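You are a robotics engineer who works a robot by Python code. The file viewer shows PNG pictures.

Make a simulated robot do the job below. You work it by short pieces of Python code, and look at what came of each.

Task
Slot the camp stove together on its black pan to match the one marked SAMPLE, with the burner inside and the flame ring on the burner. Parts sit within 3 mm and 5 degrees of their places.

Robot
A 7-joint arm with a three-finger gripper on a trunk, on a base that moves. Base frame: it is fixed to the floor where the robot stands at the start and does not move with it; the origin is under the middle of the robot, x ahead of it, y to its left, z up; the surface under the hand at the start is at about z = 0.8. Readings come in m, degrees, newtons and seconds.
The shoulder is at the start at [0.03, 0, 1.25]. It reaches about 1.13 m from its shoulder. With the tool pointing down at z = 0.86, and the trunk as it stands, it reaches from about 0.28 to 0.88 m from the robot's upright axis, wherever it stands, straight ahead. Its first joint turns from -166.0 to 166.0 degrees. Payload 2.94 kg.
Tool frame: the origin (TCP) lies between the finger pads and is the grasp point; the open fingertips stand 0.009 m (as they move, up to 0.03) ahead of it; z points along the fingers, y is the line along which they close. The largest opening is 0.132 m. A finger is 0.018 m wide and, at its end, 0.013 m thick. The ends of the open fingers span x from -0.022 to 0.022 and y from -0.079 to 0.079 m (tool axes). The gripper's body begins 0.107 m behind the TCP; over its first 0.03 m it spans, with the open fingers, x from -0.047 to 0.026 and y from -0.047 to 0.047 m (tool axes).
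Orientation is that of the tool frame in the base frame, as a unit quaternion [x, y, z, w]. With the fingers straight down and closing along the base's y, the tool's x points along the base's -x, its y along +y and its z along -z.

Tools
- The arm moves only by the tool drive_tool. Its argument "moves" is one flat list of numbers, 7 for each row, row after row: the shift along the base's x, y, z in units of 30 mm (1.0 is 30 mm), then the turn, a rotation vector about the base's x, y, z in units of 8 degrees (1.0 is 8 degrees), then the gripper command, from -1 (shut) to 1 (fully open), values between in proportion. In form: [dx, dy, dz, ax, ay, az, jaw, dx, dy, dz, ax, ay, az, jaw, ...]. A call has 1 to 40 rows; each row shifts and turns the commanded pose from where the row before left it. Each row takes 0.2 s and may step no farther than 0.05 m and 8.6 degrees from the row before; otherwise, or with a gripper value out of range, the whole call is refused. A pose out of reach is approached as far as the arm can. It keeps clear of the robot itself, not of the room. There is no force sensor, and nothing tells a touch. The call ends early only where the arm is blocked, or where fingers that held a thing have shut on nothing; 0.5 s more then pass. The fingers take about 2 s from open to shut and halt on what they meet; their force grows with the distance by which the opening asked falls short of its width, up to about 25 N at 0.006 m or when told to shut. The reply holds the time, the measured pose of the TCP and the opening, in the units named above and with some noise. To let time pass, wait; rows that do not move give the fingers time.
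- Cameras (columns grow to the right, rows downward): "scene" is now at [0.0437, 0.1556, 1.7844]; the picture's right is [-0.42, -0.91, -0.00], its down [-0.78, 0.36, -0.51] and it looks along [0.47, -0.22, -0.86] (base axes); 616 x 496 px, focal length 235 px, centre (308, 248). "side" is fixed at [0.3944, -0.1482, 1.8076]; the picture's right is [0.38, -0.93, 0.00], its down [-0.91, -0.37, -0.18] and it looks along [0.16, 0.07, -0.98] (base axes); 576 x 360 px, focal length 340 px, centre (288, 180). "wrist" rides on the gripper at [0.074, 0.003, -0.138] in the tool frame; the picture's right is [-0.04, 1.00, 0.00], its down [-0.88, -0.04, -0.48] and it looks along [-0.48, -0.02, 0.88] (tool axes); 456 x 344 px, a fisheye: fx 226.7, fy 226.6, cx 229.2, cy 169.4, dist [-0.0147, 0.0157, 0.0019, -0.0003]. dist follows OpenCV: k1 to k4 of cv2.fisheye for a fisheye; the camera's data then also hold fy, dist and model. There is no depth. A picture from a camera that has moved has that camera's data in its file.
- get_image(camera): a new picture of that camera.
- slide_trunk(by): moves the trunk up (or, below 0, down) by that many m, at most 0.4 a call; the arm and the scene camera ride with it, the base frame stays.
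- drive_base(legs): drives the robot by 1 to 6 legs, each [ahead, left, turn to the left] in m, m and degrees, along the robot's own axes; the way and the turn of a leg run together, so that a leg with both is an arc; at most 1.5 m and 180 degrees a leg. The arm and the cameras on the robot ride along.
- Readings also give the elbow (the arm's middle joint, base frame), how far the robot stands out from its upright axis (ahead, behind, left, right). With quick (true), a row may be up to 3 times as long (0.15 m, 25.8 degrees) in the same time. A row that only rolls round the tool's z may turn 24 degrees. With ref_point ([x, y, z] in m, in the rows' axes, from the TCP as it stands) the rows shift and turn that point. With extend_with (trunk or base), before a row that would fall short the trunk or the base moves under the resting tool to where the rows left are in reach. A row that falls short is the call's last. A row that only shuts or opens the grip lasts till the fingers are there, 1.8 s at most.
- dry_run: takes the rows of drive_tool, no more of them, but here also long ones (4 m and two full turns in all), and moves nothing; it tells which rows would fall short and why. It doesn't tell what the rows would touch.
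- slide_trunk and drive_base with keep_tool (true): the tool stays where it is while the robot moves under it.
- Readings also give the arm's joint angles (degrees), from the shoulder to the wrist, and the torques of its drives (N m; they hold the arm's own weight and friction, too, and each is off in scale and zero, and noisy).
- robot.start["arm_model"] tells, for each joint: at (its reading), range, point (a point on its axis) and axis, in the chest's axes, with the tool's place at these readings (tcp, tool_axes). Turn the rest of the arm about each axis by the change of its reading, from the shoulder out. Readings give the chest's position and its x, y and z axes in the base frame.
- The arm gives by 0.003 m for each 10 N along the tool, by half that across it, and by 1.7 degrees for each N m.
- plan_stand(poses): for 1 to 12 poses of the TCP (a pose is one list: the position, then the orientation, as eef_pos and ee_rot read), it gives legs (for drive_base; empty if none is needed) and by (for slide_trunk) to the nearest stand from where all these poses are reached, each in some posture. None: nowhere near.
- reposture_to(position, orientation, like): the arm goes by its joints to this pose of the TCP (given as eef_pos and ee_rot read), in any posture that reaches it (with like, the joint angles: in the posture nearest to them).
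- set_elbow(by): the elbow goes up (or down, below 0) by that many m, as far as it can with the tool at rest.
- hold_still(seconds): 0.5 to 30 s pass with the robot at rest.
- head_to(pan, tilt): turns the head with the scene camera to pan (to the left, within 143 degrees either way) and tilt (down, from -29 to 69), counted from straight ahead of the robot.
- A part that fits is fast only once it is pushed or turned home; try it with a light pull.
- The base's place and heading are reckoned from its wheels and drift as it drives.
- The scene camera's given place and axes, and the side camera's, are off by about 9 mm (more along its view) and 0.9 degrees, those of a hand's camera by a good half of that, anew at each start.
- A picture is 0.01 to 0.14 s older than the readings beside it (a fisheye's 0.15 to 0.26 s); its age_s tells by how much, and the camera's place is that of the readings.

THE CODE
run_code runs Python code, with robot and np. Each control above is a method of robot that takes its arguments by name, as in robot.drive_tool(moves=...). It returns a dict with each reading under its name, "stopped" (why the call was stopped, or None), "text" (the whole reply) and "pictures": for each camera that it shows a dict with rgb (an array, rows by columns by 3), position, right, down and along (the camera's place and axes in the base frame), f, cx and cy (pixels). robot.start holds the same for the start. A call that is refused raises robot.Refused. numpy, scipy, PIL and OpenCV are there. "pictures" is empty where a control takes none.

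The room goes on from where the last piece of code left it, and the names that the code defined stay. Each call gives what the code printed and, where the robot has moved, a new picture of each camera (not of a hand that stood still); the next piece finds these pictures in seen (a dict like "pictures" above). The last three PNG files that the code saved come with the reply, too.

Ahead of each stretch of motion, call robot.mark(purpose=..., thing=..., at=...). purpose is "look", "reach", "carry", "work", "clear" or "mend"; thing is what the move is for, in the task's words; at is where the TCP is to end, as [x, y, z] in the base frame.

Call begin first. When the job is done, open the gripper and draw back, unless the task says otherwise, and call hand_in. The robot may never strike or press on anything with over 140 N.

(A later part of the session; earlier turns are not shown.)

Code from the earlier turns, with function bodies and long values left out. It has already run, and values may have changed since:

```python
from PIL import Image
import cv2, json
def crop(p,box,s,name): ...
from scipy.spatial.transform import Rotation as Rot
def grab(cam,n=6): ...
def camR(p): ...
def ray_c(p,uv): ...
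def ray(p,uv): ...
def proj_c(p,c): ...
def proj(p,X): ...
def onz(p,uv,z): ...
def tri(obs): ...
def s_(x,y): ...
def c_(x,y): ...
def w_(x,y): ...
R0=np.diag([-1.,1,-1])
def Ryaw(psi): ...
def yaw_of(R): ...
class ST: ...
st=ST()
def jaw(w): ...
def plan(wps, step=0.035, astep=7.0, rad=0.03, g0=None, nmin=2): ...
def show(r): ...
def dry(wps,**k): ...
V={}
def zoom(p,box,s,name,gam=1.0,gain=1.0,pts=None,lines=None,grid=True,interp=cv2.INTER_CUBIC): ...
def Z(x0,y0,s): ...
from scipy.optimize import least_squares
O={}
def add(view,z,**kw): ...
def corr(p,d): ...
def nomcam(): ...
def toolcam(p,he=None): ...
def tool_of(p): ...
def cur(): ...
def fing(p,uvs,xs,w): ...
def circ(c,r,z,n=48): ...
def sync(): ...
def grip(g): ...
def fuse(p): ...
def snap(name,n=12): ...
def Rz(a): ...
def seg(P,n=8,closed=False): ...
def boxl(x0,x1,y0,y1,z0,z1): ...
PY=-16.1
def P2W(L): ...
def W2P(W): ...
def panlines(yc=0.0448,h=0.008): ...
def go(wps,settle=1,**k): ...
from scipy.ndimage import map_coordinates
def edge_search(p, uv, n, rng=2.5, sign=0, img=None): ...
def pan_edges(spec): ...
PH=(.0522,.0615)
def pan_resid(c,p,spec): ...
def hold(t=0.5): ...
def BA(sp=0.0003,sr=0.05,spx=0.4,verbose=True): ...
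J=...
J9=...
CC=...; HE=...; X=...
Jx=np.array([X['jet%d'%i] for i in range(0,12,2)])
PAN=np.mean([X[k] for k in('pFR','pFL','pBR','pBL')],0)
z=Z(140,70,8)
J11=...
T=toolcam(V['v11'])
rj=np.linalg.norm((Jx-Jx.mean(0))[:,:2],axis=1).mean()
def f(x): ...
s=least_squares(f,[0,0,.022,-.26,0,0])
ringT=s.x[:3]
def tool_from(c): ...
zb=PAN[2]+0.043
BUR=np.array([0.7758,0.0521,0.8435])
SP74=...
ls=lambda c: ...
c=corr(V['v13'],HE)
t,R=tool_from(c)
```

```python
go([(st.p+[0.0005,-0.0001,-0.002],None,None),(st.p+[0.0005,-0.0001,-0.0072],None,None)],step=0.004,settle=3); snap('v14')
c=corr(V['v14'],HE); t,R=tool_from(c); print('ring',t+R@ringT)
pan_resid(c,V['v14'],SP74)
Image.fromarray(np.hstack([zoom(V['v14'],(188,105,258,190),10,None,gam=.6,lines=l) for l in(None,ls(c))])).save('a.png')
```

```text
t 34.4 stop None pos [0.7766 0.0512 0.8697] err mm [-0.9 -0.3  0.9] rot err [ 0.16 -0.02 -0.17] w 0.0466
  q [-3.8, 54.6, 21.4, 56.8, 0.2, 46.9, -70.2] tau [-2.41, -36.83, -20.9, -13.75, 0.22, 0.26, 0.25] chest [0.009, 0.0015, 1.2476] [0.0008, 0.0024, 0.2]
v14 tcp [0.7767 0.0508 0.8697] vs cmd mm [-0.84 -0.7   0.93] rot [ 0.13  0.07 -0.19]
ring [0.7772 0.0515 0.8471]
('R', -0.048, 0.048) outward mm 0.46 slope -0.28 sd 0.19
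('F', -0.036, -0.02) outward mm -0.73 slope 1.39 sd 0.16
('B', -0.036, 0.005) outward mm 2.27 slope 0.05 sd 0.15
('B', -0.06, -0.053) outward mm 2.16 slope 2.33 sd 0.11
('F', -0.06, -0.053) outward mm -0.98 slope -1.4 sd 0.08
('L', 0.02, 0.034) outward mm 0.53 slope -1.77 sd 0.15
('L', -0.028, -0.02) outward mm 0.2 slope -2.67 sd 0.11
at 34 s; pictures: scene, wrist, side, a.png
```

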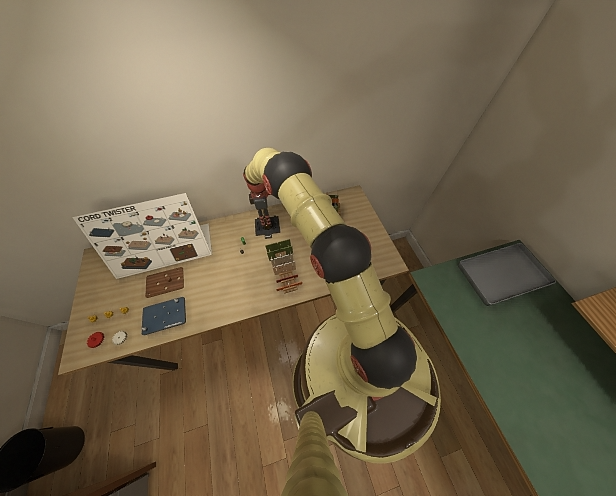

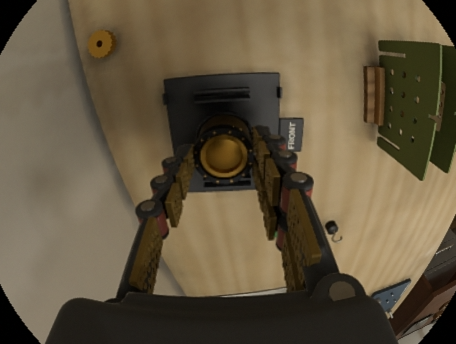

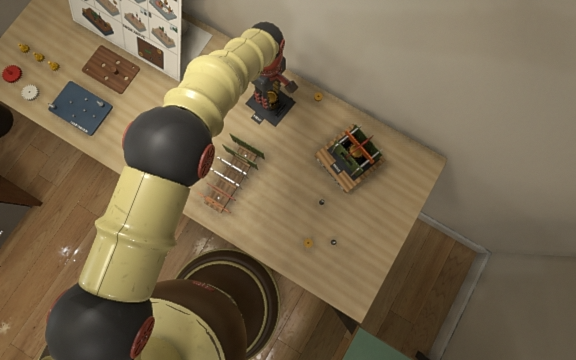

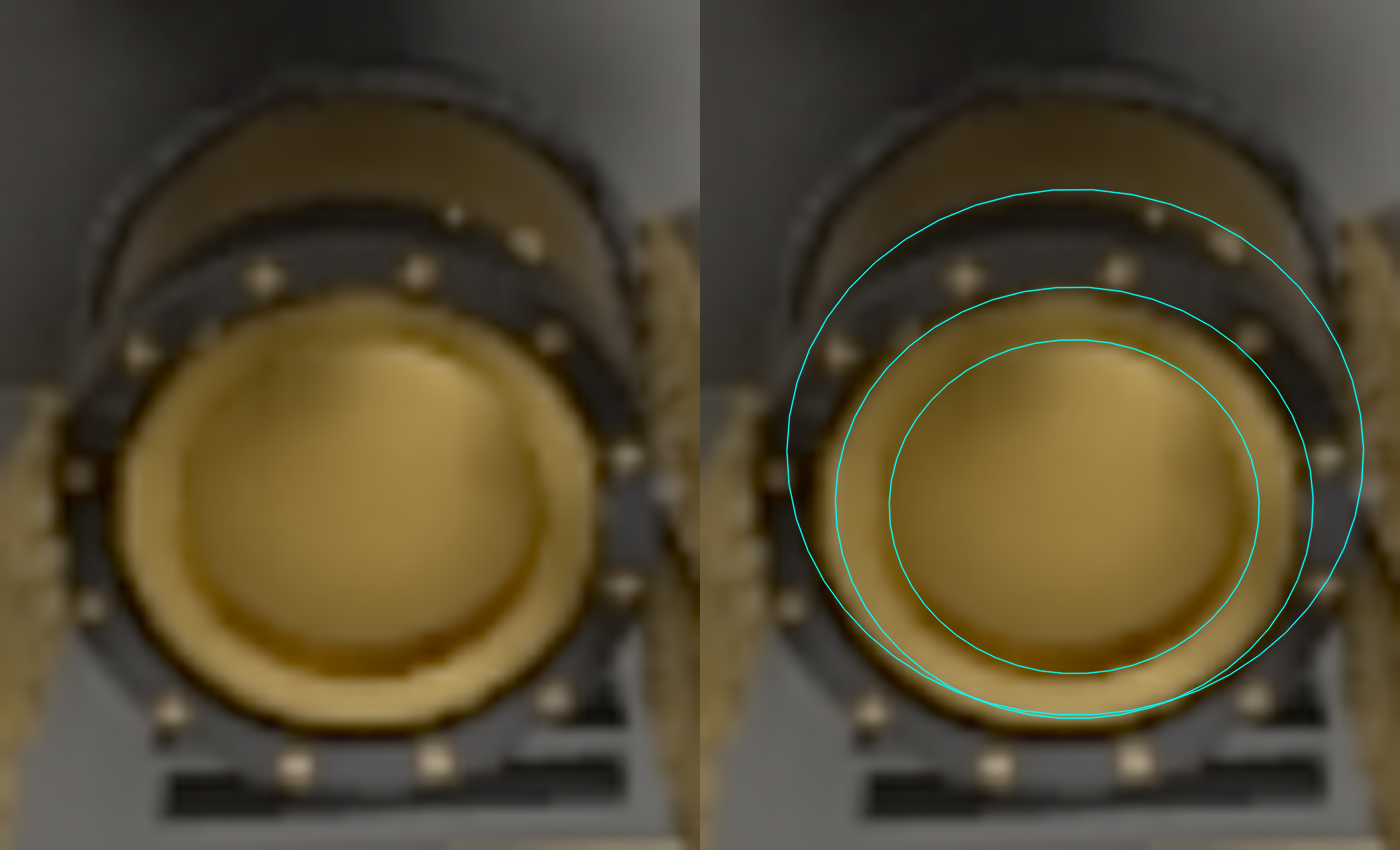

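```python
robot.mark(purpose='clear',thing='flame ring',at=[0.776,0.052,0.92])
grip(jaw(0.060)); snap('v15')
zoom(V['v15'],(178,105,268,190),10,'b.png',gam=.6)
for a in('s1','s2','g1','g2','or','rd'):
    d=X[a+'L']-X[a+'R']; print(a,(X[a+'L']+X[a+'R'])/2,np.linalg.norm(d),np.degrees(np.arctan2(d[1],d[0])))
m=(X['s2L']+X['s2R'])/2
robot.mark(purpose='reach',thing='first steel side plate',at=[m[0],m[1],0.892])
p=st.p.copy()
go([((p[0],p[1],0.955),None,None),((m[0]+.0005,m[1],0.955),Ryaw(81.8),jaw(0.022)),((m[0]+.0005,m[1],0.925),None,None)],rad=0.04,settle=3); snap('v16')
zoom(V['v16'],(110,30,340,230),6,'a.png',gam=.8)
```

```text
t 35.4 stop None pos [0.7759 0.0525 0.8688] err mm [-1.6  1.   0. ] rot err [ 0.09  0.07 -0.17] w 0.0596
  q [-3.9, 54.7, 21.4, 56.8, 0.2, 46.9, -70.1] tau [-2.05, -38.28, -22.25, -13.97, 0.1, 0.25, 0.23] chest [0.0093, 0.0016, 1.2476] [0.0008, 0.0024, 0.2]
v15 tcp [0.7761 0.0516 0.8695] vs cmd mm [-1.36  0.14  0.73] rot [ 0.07  0.16 -0.17]
b.png origin 178 105 scale 10
s1 [0.4945 0.0689 0.8852] 0.09576299810819736 81.6769914015659
s2 [0.5319 0.0636 0.8854] 0.0961287492392477 81.66880434069314
g1 [0.5697 0.0582 0.8852] 0.11296828818195145 81.66545041774823
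g2 [0.607  0.0529 0.885 ] 0.11278871627148077 81.75443037277431
or [0.4194 0.0801 0.8306] 0.1124337170166519 81.83438604918152
rd [0.4568 0.0755 0.8303] 0.09812795326203974 81.50052910846618
t 38.8 stop None pos [0.5321 0.0633 0.9259] err mm [-0.3 -0.3  0.9] rot err [ 0.35  0.3  -0.24] w 0.0228
  q [-6.8, 18.9, 38.1, 96.9, 0.9, 26.1, -75.5] tau [-2.61, -25.12, -18.59, -11.6, 0.11, 0.31, 0.29] chest [0.0043, 0.0025, 1.2499] [0.0008, 0.0024, 0.2]
v16 tcp [0.5325 0.0631 0.9258] vs cmd mm [ 0.06 -0.5   0.78] rot [ 0.34  0.29 -0.36]
a.png origin 110 30 scale 6
at 39 s; pictures: scene, wrist, side, b.png, a.png
```

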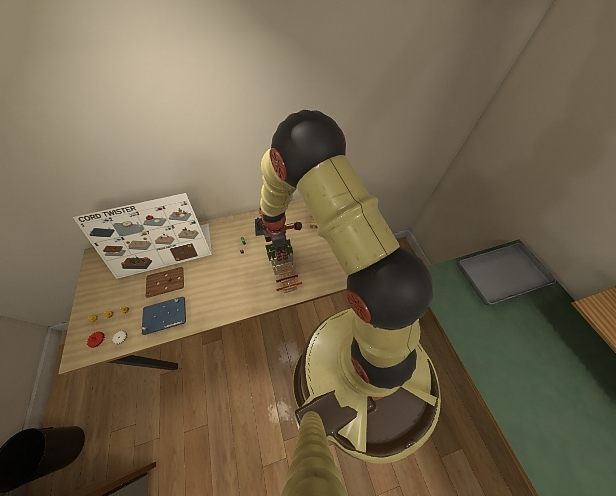

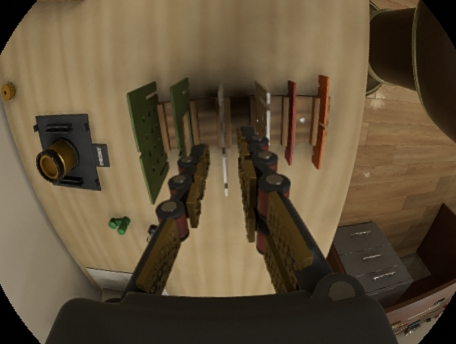

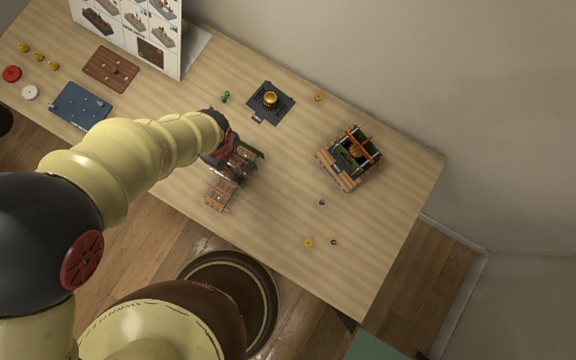

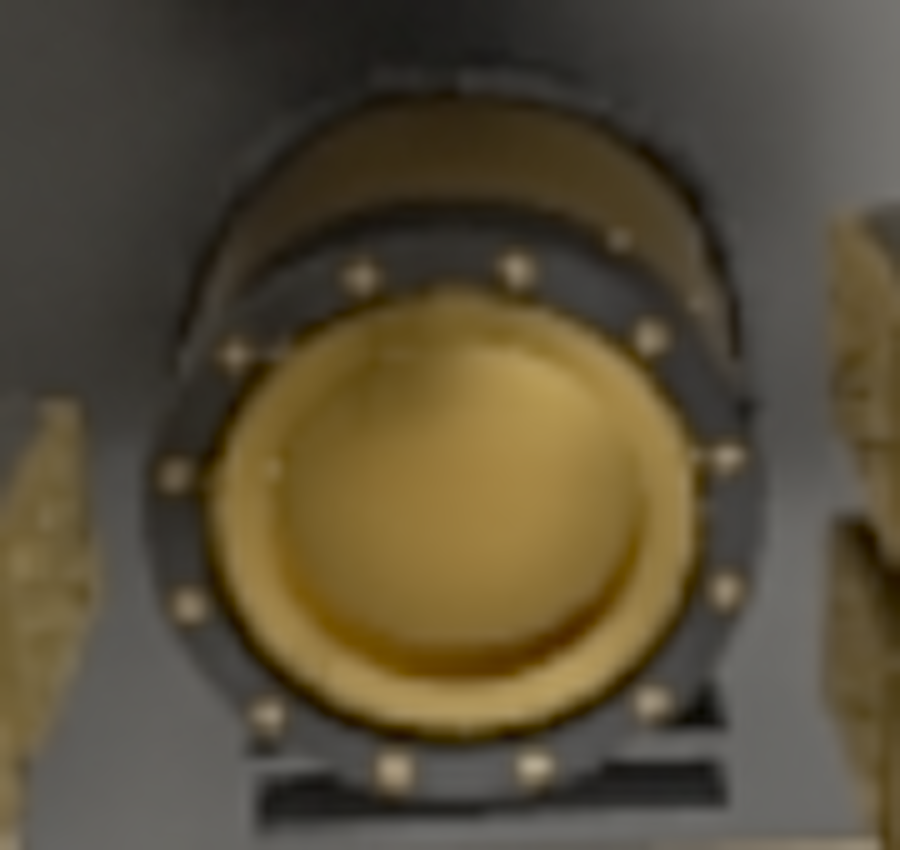

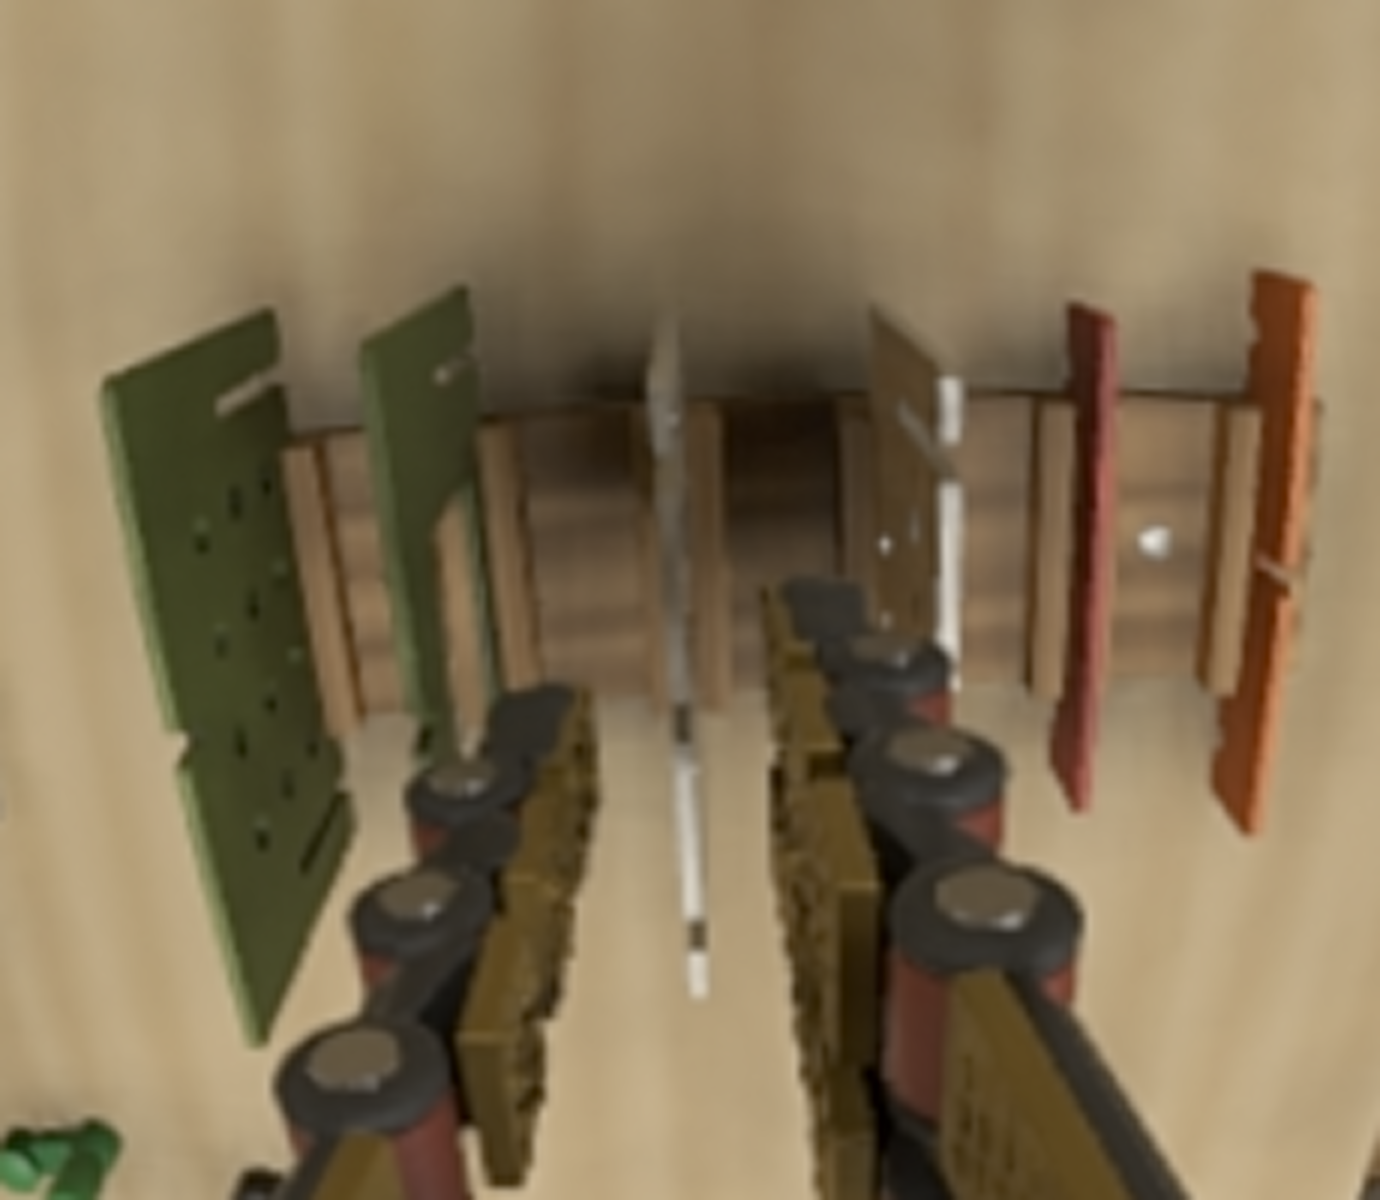

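```python
add('v16',Z(110,30,6),screwN=(1154,541),s1R=(951,378),s2L=(699,996),g1R=(366,343),g2R=(106,384),g2L=(257,1051),rdR=(1110,317),rdL=(1081,812),orR=(1309,282),orL=(1252,836))
zoom(V['v16'],(0,75,135,240),7,'b.png',gam=.6)
HE,X,CC=BA(sp=0.0006,verbose=['g2R','g2L','g1R','g1L','s1R','s1L','s2R','s2L','orR','orL','rdR','rdL'])
def frame(a):
    m=(X[a+'L']+X[a+'R'])/2; d=X[a+'L']-X[a+'R']; return m,Rz(np.degrees(np.arctan2(d[1],d[0])))
def rectify(c,p,o,ex,ez,xr,zr,s=8000,gam=.7):
    xs=np.arange(xr[0],xr[1],1/s); zs=np.arange(zr[1],zr[0],-1/s); A,B=np.meshgrid(xs,zs)
    uv=proj(c,o+A.reshape(-1,1)*ex+B.reshape(-1,1)*ez).astype(np.float32)
    im=cv2.remap(p['avg'],uv[:,0].reshape(A.shape),uv[:,1].reshape(A.shape),cv2.INTER_CUBIC)
    im=(np.clip(im/255,0,1)**gam*255).astype(np.uint8).copy()
    for x in np.arange(np.ceil(xr[0]*100),xr[1]*100)/100:
        for z in np.arange(np.ceil(zr[0]*100),zr[1]*100)/100: cv2.circle(im,(int(round((x-xr[0])*s)),int(round((zr[1]-z)*s))),3 if abs(x)+abs(z)<1e-6 else 1,(0,255,255),-1)
    return im
ims=[]
for a,v,sg in(('g2','v14',-1),('s2','v8',1),('or','v16',-1),('rd','v16',-1)):
    m,R=frame(a); c=CC[v] if v in CC else corr(V[v],HE)
    ims.append(rectify(c,V[v],m+sg*R[:,1]*.0013,R[:,0],R[:,2],(-.065,.065),(-.09,.01),s=5000))
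Image.fromarray(np.vstack([np.hstack(ims[:2]),np.hstack(ims[2:])])).save('a.png')
t,R=tool_from(CC['v16']); print('tool',t,[R.T@(X[k]-t) for k in('s2R','s2L')])
```

```text
b.png origin 0 75 scale 7
he mm [ 3.3801 -3.0009  0.7231] +- [0.3251 0.4207 0.7004] deg [-0.3922  0.3843  0.356 ] +- [0.0853 0.0787 0.0724] dz tip -1.6560273394465704e-05
side world [ 3.74 -6.56 10.08] [-0.53 -0.09  0.41]
v0 world [ 0.06  0.52 -0.1 ] [ 0.02 -0.01 -0.01]
v1 world [-1.11 -0.46  0.47] [0.08 0.11 0.27]
v11 world [ 0.39 -0.48  0.07] [-0.01 -0.01 -0.01]
v16 world [-0.77 -0.78 -0.31] [-0.01  0.03 -0.  ]
v2 world [ 2.12  1.63 -0.93] [ 0.13  0.02 -0.08]
v3 world [-0.64 -0.3   1.09] [-0.14  0.04 -0.05]
v4 world [0.11 0.98 0.99] [-0.18 -0.07 -0.17]
v6 world [-0.04  0.62  1.32] [ 0.02 -0.01  0.04]
v7 world [ 0.31  0.17 -0.28] [ 0.   -0.01  0.01]
v8 world [ 0.09 -0.19  0.13] [-0.02 -0.01  0.04]
v9 world [-0.17  0.47  0.11] [ 0.02 -0.    0.01]
s1L [0.5018 0.1165 0.8853] [0.6 0.8 1.1] {'v0': 0.4, 'side': 0.8, 'v3': 0.2}
s1R [0.4878 0.0221 0.8851] [0.4 0.5 0.9] {'v0': 0.4, 'v2': 0.2, 'side': 0.4, 'v3': 0.1, 'v8': 0.2, 'v16': 0.7}
s2L [0.5393 0.1114 0.8855] [0.4 0.5 0.9] {'v0': 0.3, 'v2': 0.2, 'side': 0.5, 'v3': 0.2, 'v4': 0.2, 'v16': 0.0}
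s2R [0.5252 0.0162 0.8852] [0.4 0.5 0.9] {'v0': 0.2, 'v2': 0.0, 'side': 0.2, 'v3': 0.0, 'v8': 0.2}
g1L [0.5782 0.1143 0.8852] [0.5 0.5 0.9] {'v0': 0.4, 'v2': 0.5, 'side': 0.2, 'v3': 0.5, 'v4': 0.4, 'v11': 0.3}
g1R [0.5616 0.0024 0.8851] [0.4 0.4 0.9] {'v0': 0.7, 'v2': 0.2, 'v3': 0.3, 'v11': 0.1, 'v16': 0.2}
g2L [0.6155 0.1089 0.8848] [0.5 0.5 0.9] {'v2': 0.2, 'side': 0.1, 'v3': 0.2, 'v4': 0.3, 'v11': 0.1, 'v16': 0.4}
g2R [ 0.5992 -0.0028  0.8851] [0.4 0.4 0.9] {'v2': 0.3, 'v3': 0.3, 'v4': 0.6, 'v8': 0.2, 'v11': 0.3, 'v16': 0.2}
orR [0.4116 0.0245 0.8308] [0.4 0.6 0.9] {'v3': 0.2, 'v8': 0.3, 'v9': 0.1, 'v16': 0.3}
orL [0.4277 0.1359 0.8304] [0.5 0.6 1. ] {'v3': 0.3, 'v0': 0.3, 'side': 0.4, 'v4': 0.2, 'v8': 0.3, 'v16': 0.2}
rdR [0.4499 0.0271 0.8307] [0.4 0.5 0.9] {'v3': 0.3, 'v2': 0.6, 'v8': 0.4, 'v9': 0.6, 'v16': 0.4}
rdL [0.4643 0.1239 0.8293] [0.5 0.6 1. ] {'v3': 0.3, 'v0': 0.3, 'side': 0.4, 'v4': 0.2, 'v8': 0.6, 'v16': 0.4}
tool [0.5317 0.0623 0.9255] [array([ 0.0467, -0.0008,  0.04  ]), array([-0.0495, -0.0005,  0.0402])]
at 39 s; pictures: b.png, a.png
```

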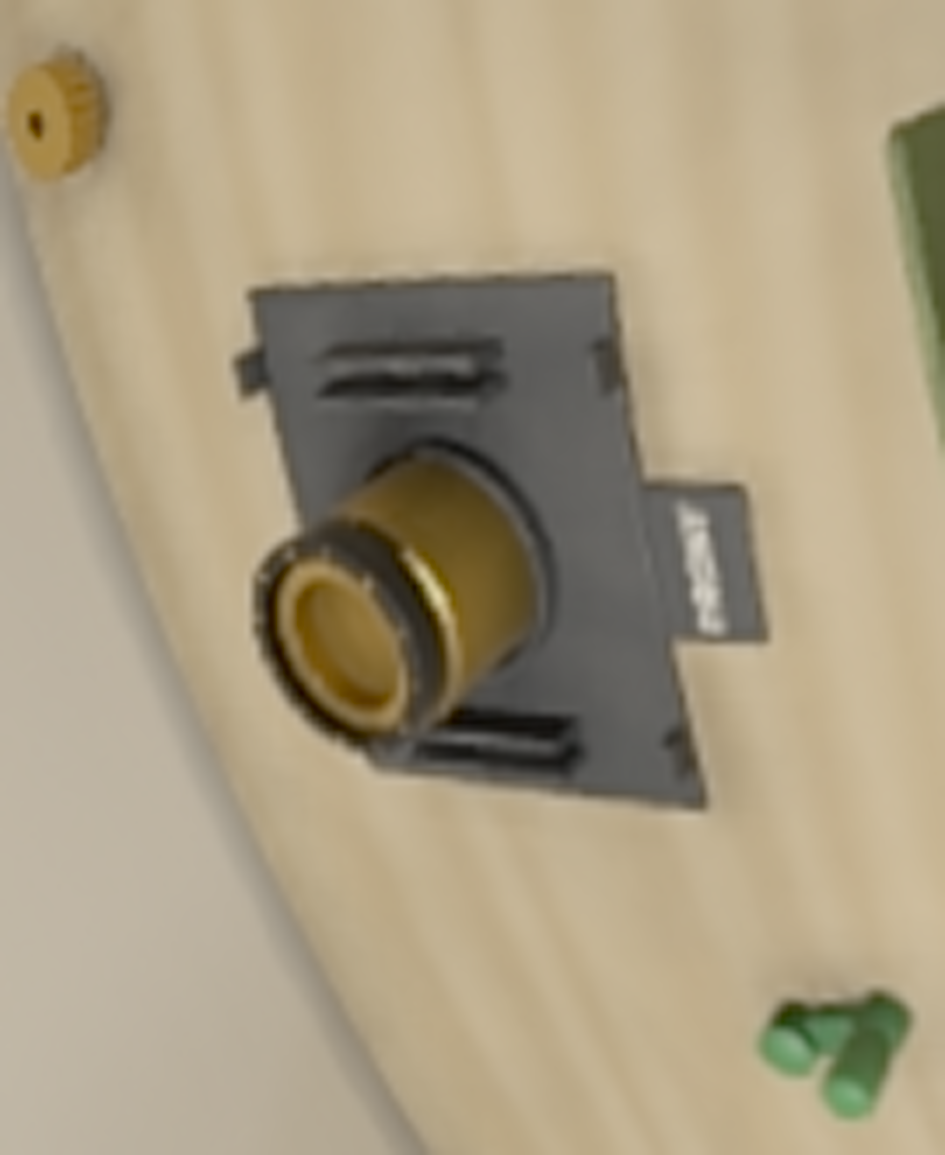

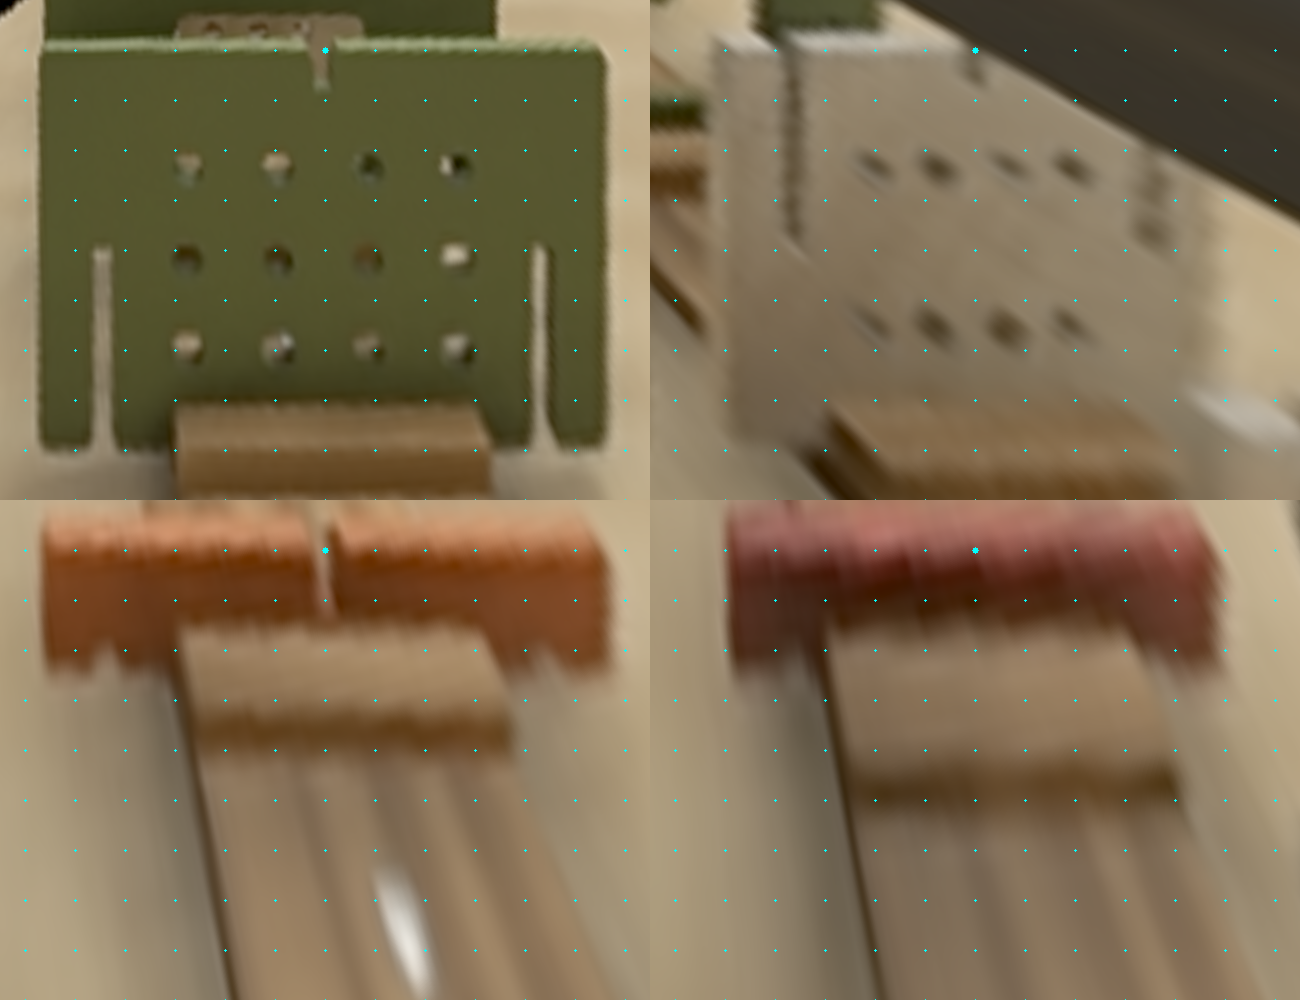

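```python
add('v16',Z(0,75,7),gear2=(36,124),pBR=(246,288),pFR=(612,272),pFL=(708,809),tabR=(745,482),tabL=(770,640),gp1=(786,1049),gp2=(849,1096))
go([(st.p+[0.0008,0.0013,-0.012],None,None),(st.p+[0.0008,0.0013,-0.0335],None,jaw(0.016))],step=0.018,settle=3); snap('v17')
grip(-1); snap('v18')
Image.fromarray(np.hstack([zoom(V[v],(170,60,280,250),6,None,gam=.7) for v in('v17','v18')])).save('a.png')
```

```text
t 40.3 stop None pos [0.531  0.0642 0.8921] err mm [-2.2 -0.7  0.6] rot err [-0.15  0.17  0.01] w 0.0159
  q [-7.2, 22.1, 39.6, 95.2, -0.1, 22.9, -74.5] tau [-2.25, -25.31, -17.9, -10.32, 0.16, 0.14, 0.25] chest [0.0044, 0.0026, 1.2499] [0.0008, 0.0024, 0.2]
v17 tcp [0.5316 0.0636 0.8912] vs cmd mm [-1.69 -1.25 -0.28] rot [-0.08  0.19  0.04]
t 41.5 stop None pos [0.5321 0.0646 0.892 ] err mm [-1.1 -0.3  0.5] rot err [0.09 0.08 0.01] w 0.0021
  q [-7.2, 22.1, 39.6, 95.2, 0.4, 22.9, -75.0] tau [-1.76, -26.17, -17.68, -10.27, 0.16, 0.15, 0.24] chest [0.0045, 0.0026, 1.2499] [0.0008, 0.0024, 0.2]
v18 tcp [0.5326 0.0644 0.8922] vs cmd mm [-0.61 -0.5   0.66] rot [ 0.11  0.15 -0.05]
at 42 s; pictures: scene, wrist, side, a.png
```

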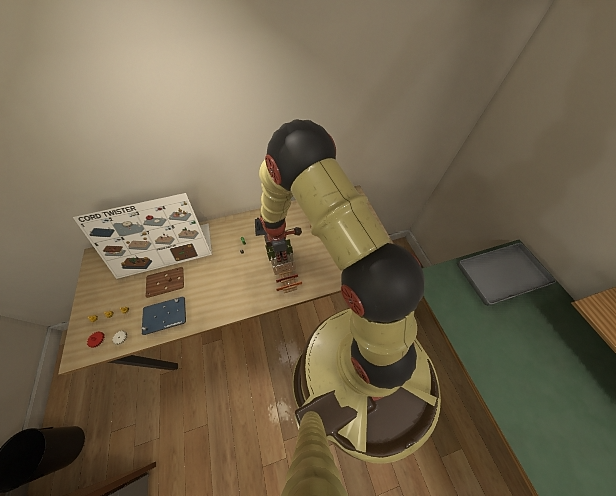

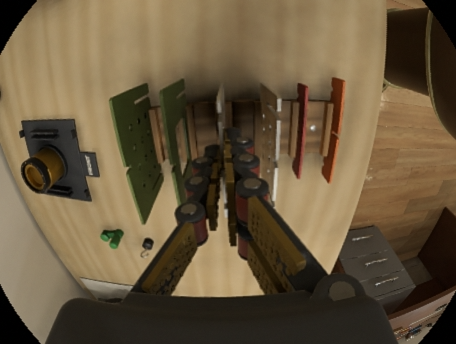

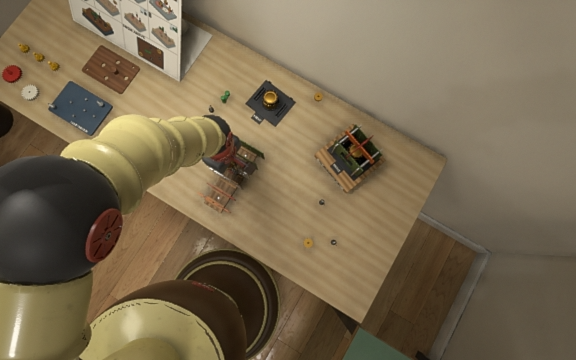

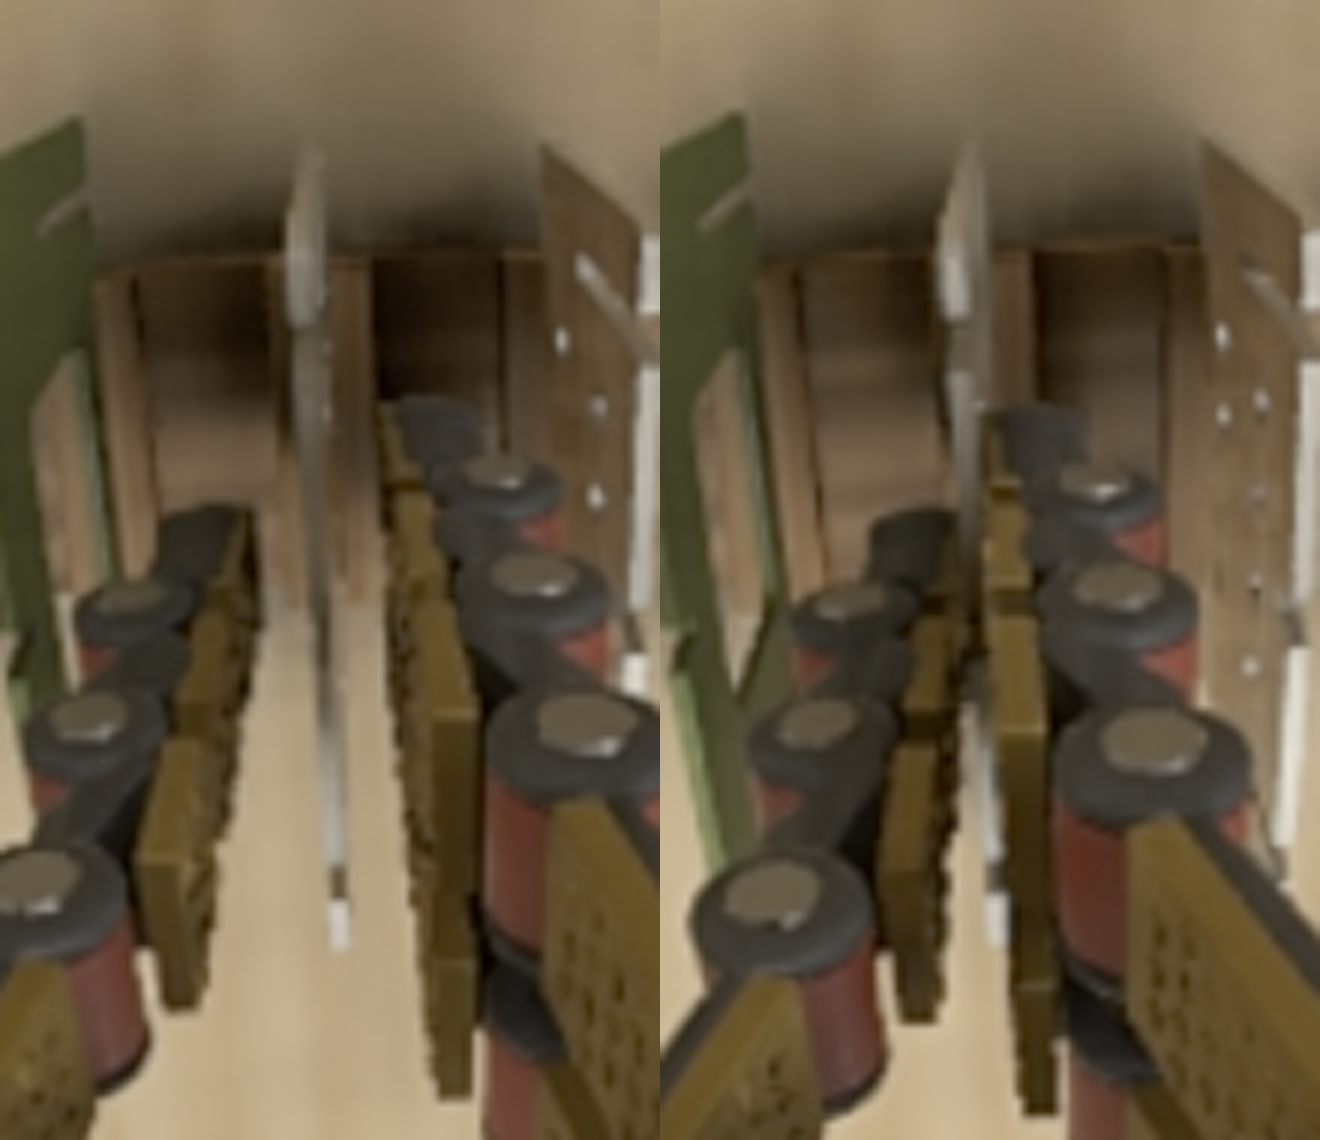

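```python
YC=0.044
tg=P2W([0,YC,0])[0]
robot.mark(purpose='carry',thing='first steel side plate',at=[tg[0],tg[1],0.8875])
p=st.p.copy()
wp=[((p[0],p[1],1.005),None,None),((tg[0]+.001,tg[1],1.0),Ryaw(PY),None),((tg[0]+.001,tg[1],0.908),None,None)]
dry(wp,rad=.025); go(wp,rad=0.025,settle=3); snap('v19',20)
zoom(V['v19'],(100,40,330,230),6,'a.png',gam=.7)
```

```text
22 every row is in reach
t 46.6 stop None pos [0.7867 0.0958 0.9066] err mm [-2.1  0.4 -1.4] rot err [ 0.08 -0.24  0.23] w 0.0021
  q [-7.1, 53.3, 20.1, 55.3, 0.1, 50.7, 23.0] tau [-2.41, -38.92, -23.85, -15.67, 0.09, 0.2, 0.22] chest [0.0087, 0.0018, 1.2491] [0.0008, 0.0024, 0.2]
v19 tcp [0.7871 0.095  0.9071] vs cmd mm [-1.66 -0.37 -0.9 ] rot [ 0.04 -0.2   0.15]
a.png origin 100 40 scale 6
at 47 s; pictures: scene, wrist, side, a.png
```

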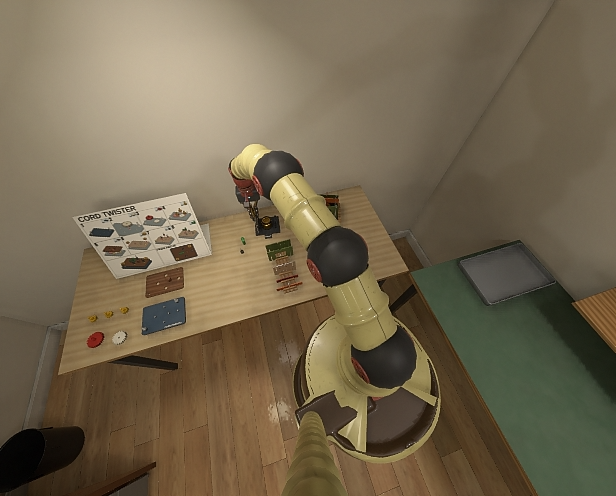

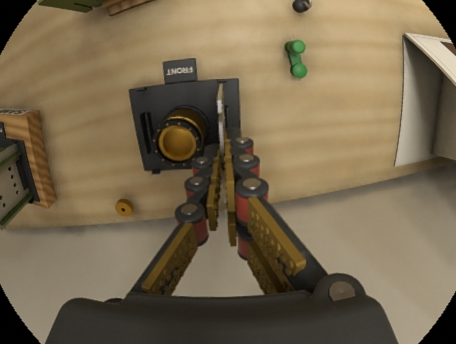

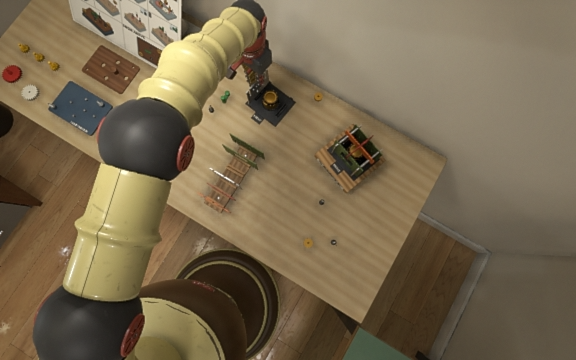

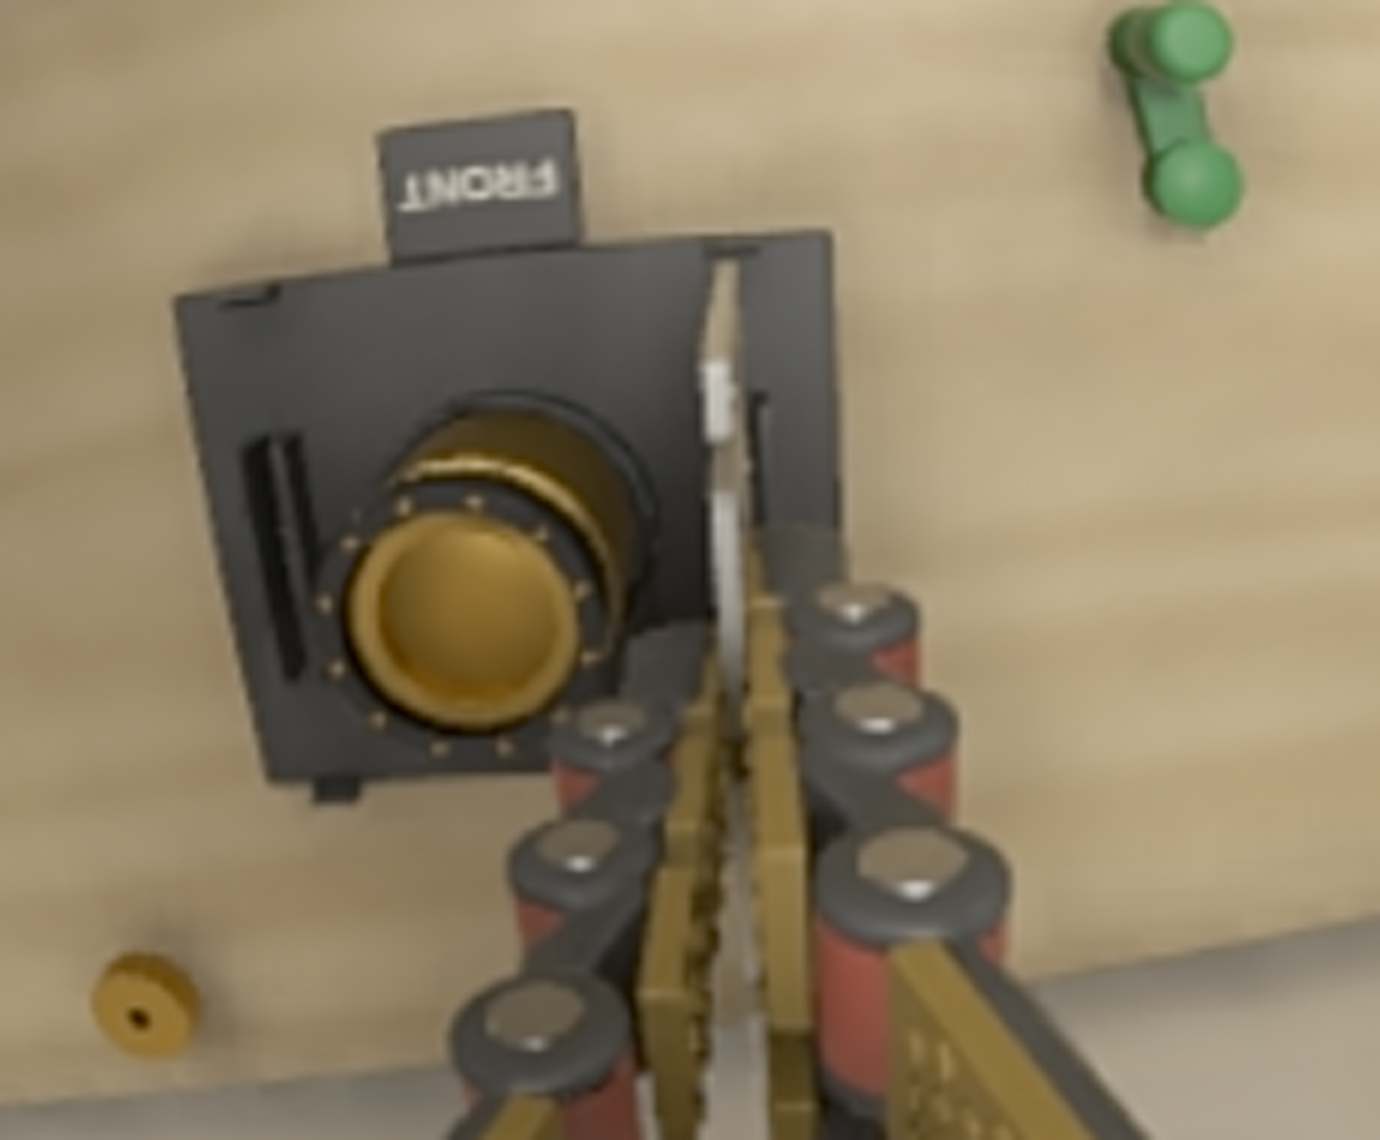

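```python
add('v19',Z(100,40,6),pFR=(172,297),pFL=(834,229),pBR=(268,785),tabR=(376,132),tabL=(574,107),gear2=(139,1018),gp1=(1196,185),gp2=(1192,42))
HE,X,CC=BA(sp=0.0006,verbose=['pFR','pFL','pBR','pBL'])
PAN=np.mean([X[k] for k in('pFR','pFL','pBR','pBL')],0); print(PAN)
TH=0.003
def samp(p,uv): return np.stack([map_coordinates(p['avg'][...,k],[uv[:,1],uv[:,0]],order=1,mode='nearest') for k in range(3)],-1)
def pan_meas(c,p):
    spec=[('F',.021,.036),('F',-.036,-.021),('F',.054,.06),('F',-.06,-.054),('B',-.033,.033),('B',.056,.06),('B',-.06,-.056),('L',-.049,.049),('R',-.049,.049)]
    P,D=pan_edges(spec); cl=W2P(c['position'])[0]; P[:,2]=np.where(((cl-P)*D).sum(1)>0,-TH,0)
    uv=proj(c,P2W(P)); tg=proj(c,P2W(P+np.cross([0,0,1],D)*1e-3))-uv; tg/=np.linalg.norm(tg,axis=1)[:,None]
    n=np.c_[-tg[:,1],tg[:,0]]; d=proj(c,P2W(P+D*1e-3))-uv; n*=np.sign((n*d).sum(1))[:,None]
    e,w=edge_search(p,uv,n,3,1); q=uv+n*e[:,None]
    a=samp(p,q-2.5*n); b=samp(p,q+2.5*n)
    ok=(w>15)&(a.max(1)<90)&(abs(a[:,0]-a[:,2])<12)&(abs(a[:,1]-a[:,2])<9)&(b[:,0]>85)&(b[:,2]/b[:,0]>.55)&(b[:,2]/b[:,0]<.82)&(b[:,0]>b[:,1])
    return dict(P=P[ok],D=D[ok],q=q[ok],n=n[ok])
def locate(v,verbose=True,sp=0.0008,sr=0.07):
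    p=V[v]; c0=corr(p,HE); c=c0
    for it in range(2):
        m=pan_meas(c,p)
        f=lambda x:np.r_[x[:3]/sp,x[3:]/np.radians(sr),((proj(corr(c0,x),P2W(m['P']))-m['q'])*m['n']).sum(1)/0.6]
        s=least_squares(f,np.zeros(6),loss='soft_l1',x_scale=1e-3); c=corr(c0,s.x)
    t,R=tool_from(c)
    if verbose: print(v,'n',len(m['P']),'rms',np.round(np.std(s.fun[6:])*.6,2),'tool in pan mm',np.round(W2P(t)[0]*1e3,2),'rot',np.round(np.degrees(Rot.from_matrix(Rz(PY).T@R@R0).as_rotvec()),2),'corr mm',np.round((t-p['tool'][0])@Rz(PY)*1e3,2))
    return c
vs=['v7','v8','v9','v10','v11','v12','v13','v14','v15','v16','v17','v18','v19']
for it in range(2):
    base={v:CC[v] if v in CC else corr(V[v],HE) for v in vs}
    M={v:pan_meas(base[v],V[v]) for v in vs}
    def f(x):
        r=[]
        for i,v in enumerate(vs):
            d=x[6+6*i:12+6*i]; m=M[v]; k=.5 if v in CC else 1
            P=m['P']+m['D']*[x[4],x[5],0]
            r+=[d[:3]/(.0007*k),d[3:]/np.radians(.06*k),((proj(corr(base[v],d),P@Rz(PY+np.degrees(x[3])).T+PAN+x[:3])-m['q'])*m['n']).sum(1)/.6]
        return np.concatenate(r)
    s=least_squares(f,np.zeros(6+6*len(vs)),loss='soft_l1',x_scale=1e-3)
    PAN=PAN+s.x[:3]; PY+=np.degrees(s.x[3]); PH=(PH[0]+s.x[4],PH[1]+s.x[5]); print(PAN,PY,PH)
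LC={v:locate(v) for v in vs}
zoom(V['v19'],(200,72,250,142),16,'a.png',gam=.6)
```

```text
he mm [ 3.4092 -3.0578  0.6029] +- [0.3046 0.4066 0.6969] deg [-0.3988  0.3715  0.3878] +- [0.0761 0.0711 0.0673] dz tip -1.6229709732884818e-05
side world [ 3.6  -6.42  9.9 ] [-0.54 -0.09  0.38]
v0 world [ 0.03  0.53 -0.13] [ 0.01 -0.01 -0.01]
v1 world [-1.2  -0.64  0.45] [0.06 0.11 0.27]
v11 world [ 0.42 -0.69  0.08] [-0.01 -0.01 -0.01]
v16 world [-0.7  -0.87 -0.33] [-0.01  0.04 -0.01]
v19 world [-0.24  0.67 -0.08] [0.02 0.   0.01]
v2 world [ 2.19  1.37 -0.97] [ 0.12  0.01 -0.08]
v3 world [-0.42 -0.59  1.09] [-0.15  0.03 -0.05]
v4 world [0.36 0.68 1.  ] [-0.19 -0.07 -0.18]
v6 world [0.09 0.37 1.27] [-0.01 -0.01  0.02]
v7 world [ 0.43 -0.15 -0.31] [-0.01 -0.01 -0.  ]
v8 world [ 0.12 -0.18  0.17] [-0.02 -0.01  0.04]
v9 world [-0.15  0.48  0.19] [ 0.02 -0.01  0.01]
pFR [0.7088 0.008  0.7997] [0.4 0.4 0.9] {'v1': 0.3, 'v2': 0.2, 'side': 0.0, 'v6': 0.1, 'v7': 0.1, 'v8': 0.2, 'v11': 0.2, 'v9': 0.1, 'v16': 0.3, 'v19': 0.4}
pFL [0.7424 0.1264 0.8003] [0.5 0.5 1.2] {'v1': 0.5, 'side': 0.3, 'v3': 0.3, 'v6': 0.3, 'v7': 0.1, 'v16': 0.3, 'v19': 0.4}
pBL [0.8427 0.0976 0.8018] [1.1 0.8 1.5] {'v1': 0.1, 'side': 0.2, 'v3': 0.1}
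pBR [ 0.8095 -0.0209  0.8011] [0.6 0.5 1.1] {'v1': 0.1, 'v2': 0.2, 'side': 0.1, 'v8': 0.1, 'v11': 0.3, 'v9': 0.4, 'v16': 0.3, 'v19': 0.1}
[0.7758 0.0527 0.8007]
[0.7761 0.0527 0.8017] -15.963941261575743 (np.float64(0.05252518317796194), np.float64(0.06149251827659653))
[0.7762 0.0527 0.8015] -15.958321223622049 (np.float64(0.05256142197842313), np.float64(0.0615423565196086))
v7 n 103 rms 0.21 tool in pan mm [ 0.17 -0.82 44.33] rot [ 0.24 -0.18 -0.1 ] corr mm [0.61 0.09 0.01]
v8 n 108 rms 0.58 tool in pan mm [-302.78 -205.49   73.58] rot [-0.04  0.23 89.71] corr mm [ 0.43  0.36 -0.01]
v9 n 89 rms 0.85 tool in pan mm [-301.21 -205.08   27.12] rot [ 0.26  0.   89.8 ] corr mm [ 0.31  0.92 -0.07]
v10 n 88 rms 0.81 tool in pan mm [-301.05 -205.28   28.17] rot [-0.06  0.19 89.77] corr mm [ 1.02 -0.53 -0.48]
v11 n 111 rms 0.46 tool in pan mm [-2.25  1.08 84.42] rot [ 0.08  0.05 89.71] corr mm [ 0.5  -0.32  0.28]
v12 n 115 rms 0.21 tool in pan mm [ 0.02 -3.39 76.71] rot [ 0.11  0.1  89.76] corr mm [ 0.54 -0.1  -0.48]
v13 n 118 rms 0.21 tool in pan mm [-1.22 -1.33 74.81] rot [ 0.15  0.04 89.78] corr mm [-0.78  0.07  0.43]
v14 n 110 rms 0.2 tool in pan mm [ 0.34 -1.56 68.29] rot [ 0.19 -0.01 89.79] corr mm [-0.68  0.15  0.1 ]
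v15 n 110 rms 0.2 tool in pan mm [ 0.2  -0.98 66.82] rot [ 0.16  0.12 89.79] corr mm [-0.09  0.07 -1.16]
v16 n 134 rms 0.15 tool in pan mm [-238.1   -58.49  124.02] rot [ 0.48  0.1  97.39] corr mm [-1.01 -1.46 -0.21]
v17 n 133 rms 0.14 tool in pan mm [-238.09  -57.07   90.5 ] rot [ 0.02  0.2  97.8 ] corr mm [ 0.08 -0.31  0.82]
v18 n 134 rms 0.12 tool in pan mm [-237.68  -56.27   90.89] rot [ 0.19  0.07 97.72] corr mm [-0.35 -0.53  0.27]
v19 n 119 rms 0.31 tool in pan mm [ -1.25  44.26 105.42] rot [ 0.12 -0.18  0.01] corr mm [-0.16  0.61 -0.13]
a.png origin 200 72 scale 16
at 47 s; pictures: a.png
```

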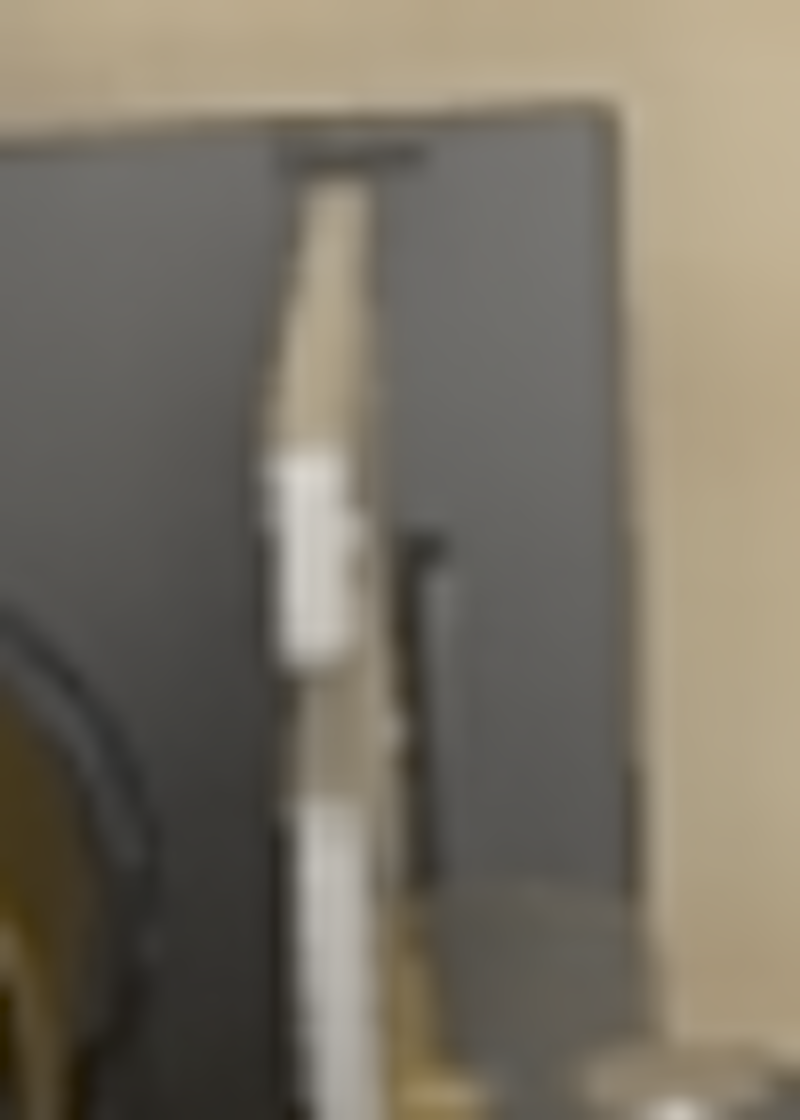

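```python
T=toolcam(V['v19'])
def inhand(pts,uvs,z0,sz=0.001,sp=0.3,extra=None):
    pts=np.array(pts,float); uvs=np.array(uvs)
    f=lambda x:np.r_[((proj(T,Rot.from_rotvec(x[3:]).apply(pts)+x[:3])-uvs)/.35).ravel(),(x[2]-z0)/sz,x[4]/np.radians(sp)]
    s=least_squares(f,[0,0,z0,0,0,0],x_scale=1e-3); print('in hand mm',np.round(s.x[:3]*1e3,2),'deg',np.round(np.degrees(s.x[3:]),2),'res px',np.round(s.fun[:-2]*.35,1).tolist())
    return s.x
def held(x,c,pts):
    t,R=tool_from(c); return np.round(W2P((Rot.from_rotvec(x[3:]).apply(pts)+x[:3])@R.T+t)*1e3,2)
z=Z(200,72,16); z2=Z(60,60,6); LS=0.0483
xh=inhand([(LS,0,.079),(LS-.0003,0,0),(.036,0,0),(-.036,0,0),(-LS+.0005,0,0)],[z(337,176),z(305,448),z(320,734),z2(995,878),z2(998,946)],0.007)
BOT=[(LS,0,.08),(.025,0,.08),(-.025,0,.08),(-LS,0,.08),(0,0,0)]
print(held(xh,LC['v19'],BOT))
def rails(hr=.011,a=.0017,b=.004,cc=.0062,xl=.0235):
    L=[]
    for s in(-1,1):
        for q in(-1,1):
            L+=[seg([(-xl,s*YC+q*a,0),(-xl,s*YC+q*a,hr-.004),(-xl,s*YC+q*b,hr),(xl,s*YC+q*b,hr)])]
            L+=boxl(q*.0495,q*.0525,s*YC-.005,s*YC+.005,0,.006)[1:2]
    return L
zoom(V['v7'],(145,80,305,165),9,'a.png',gam=.6,gain=1.6,lines=[proj(LC['v7'],P2W(l)) for l in rails()])
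zoom(V['v14'],(155,70,290,125),10,'b.png',gam=.6,gain=1.6,lines=[proj(LC['v14'],P2W(l)) for l in rails()])
zoom(V['v19'],(125,72,250,180),10,'c.png',gam=.6,gain=1.6,lines=[proj(LC['v19'],P2W(l)) for l in rails()])
```

```text
in hand mm [ 0.48 -0.2   5.96] deg [0.64 0.45 0.15] res px [0.0, 0.5, -0.1, -0.2, 0.1, -0.1, -0.1, 0.1, 0.1, -0.2]
[[-50.39  43.46  19.7 ]
 [-27.09  43.41  19.59]
 [ 22.91  43.28  19.35]
 [ 46.21  43.22  19.24]
 [ -1.71  44.07  99.47]]
a.png origin 145 80 scale 9
b.png origin 155 70 scale 10
c.png origin 125 72 scale 10
at 47 s; pictures: a.png, b.png, c.png
```

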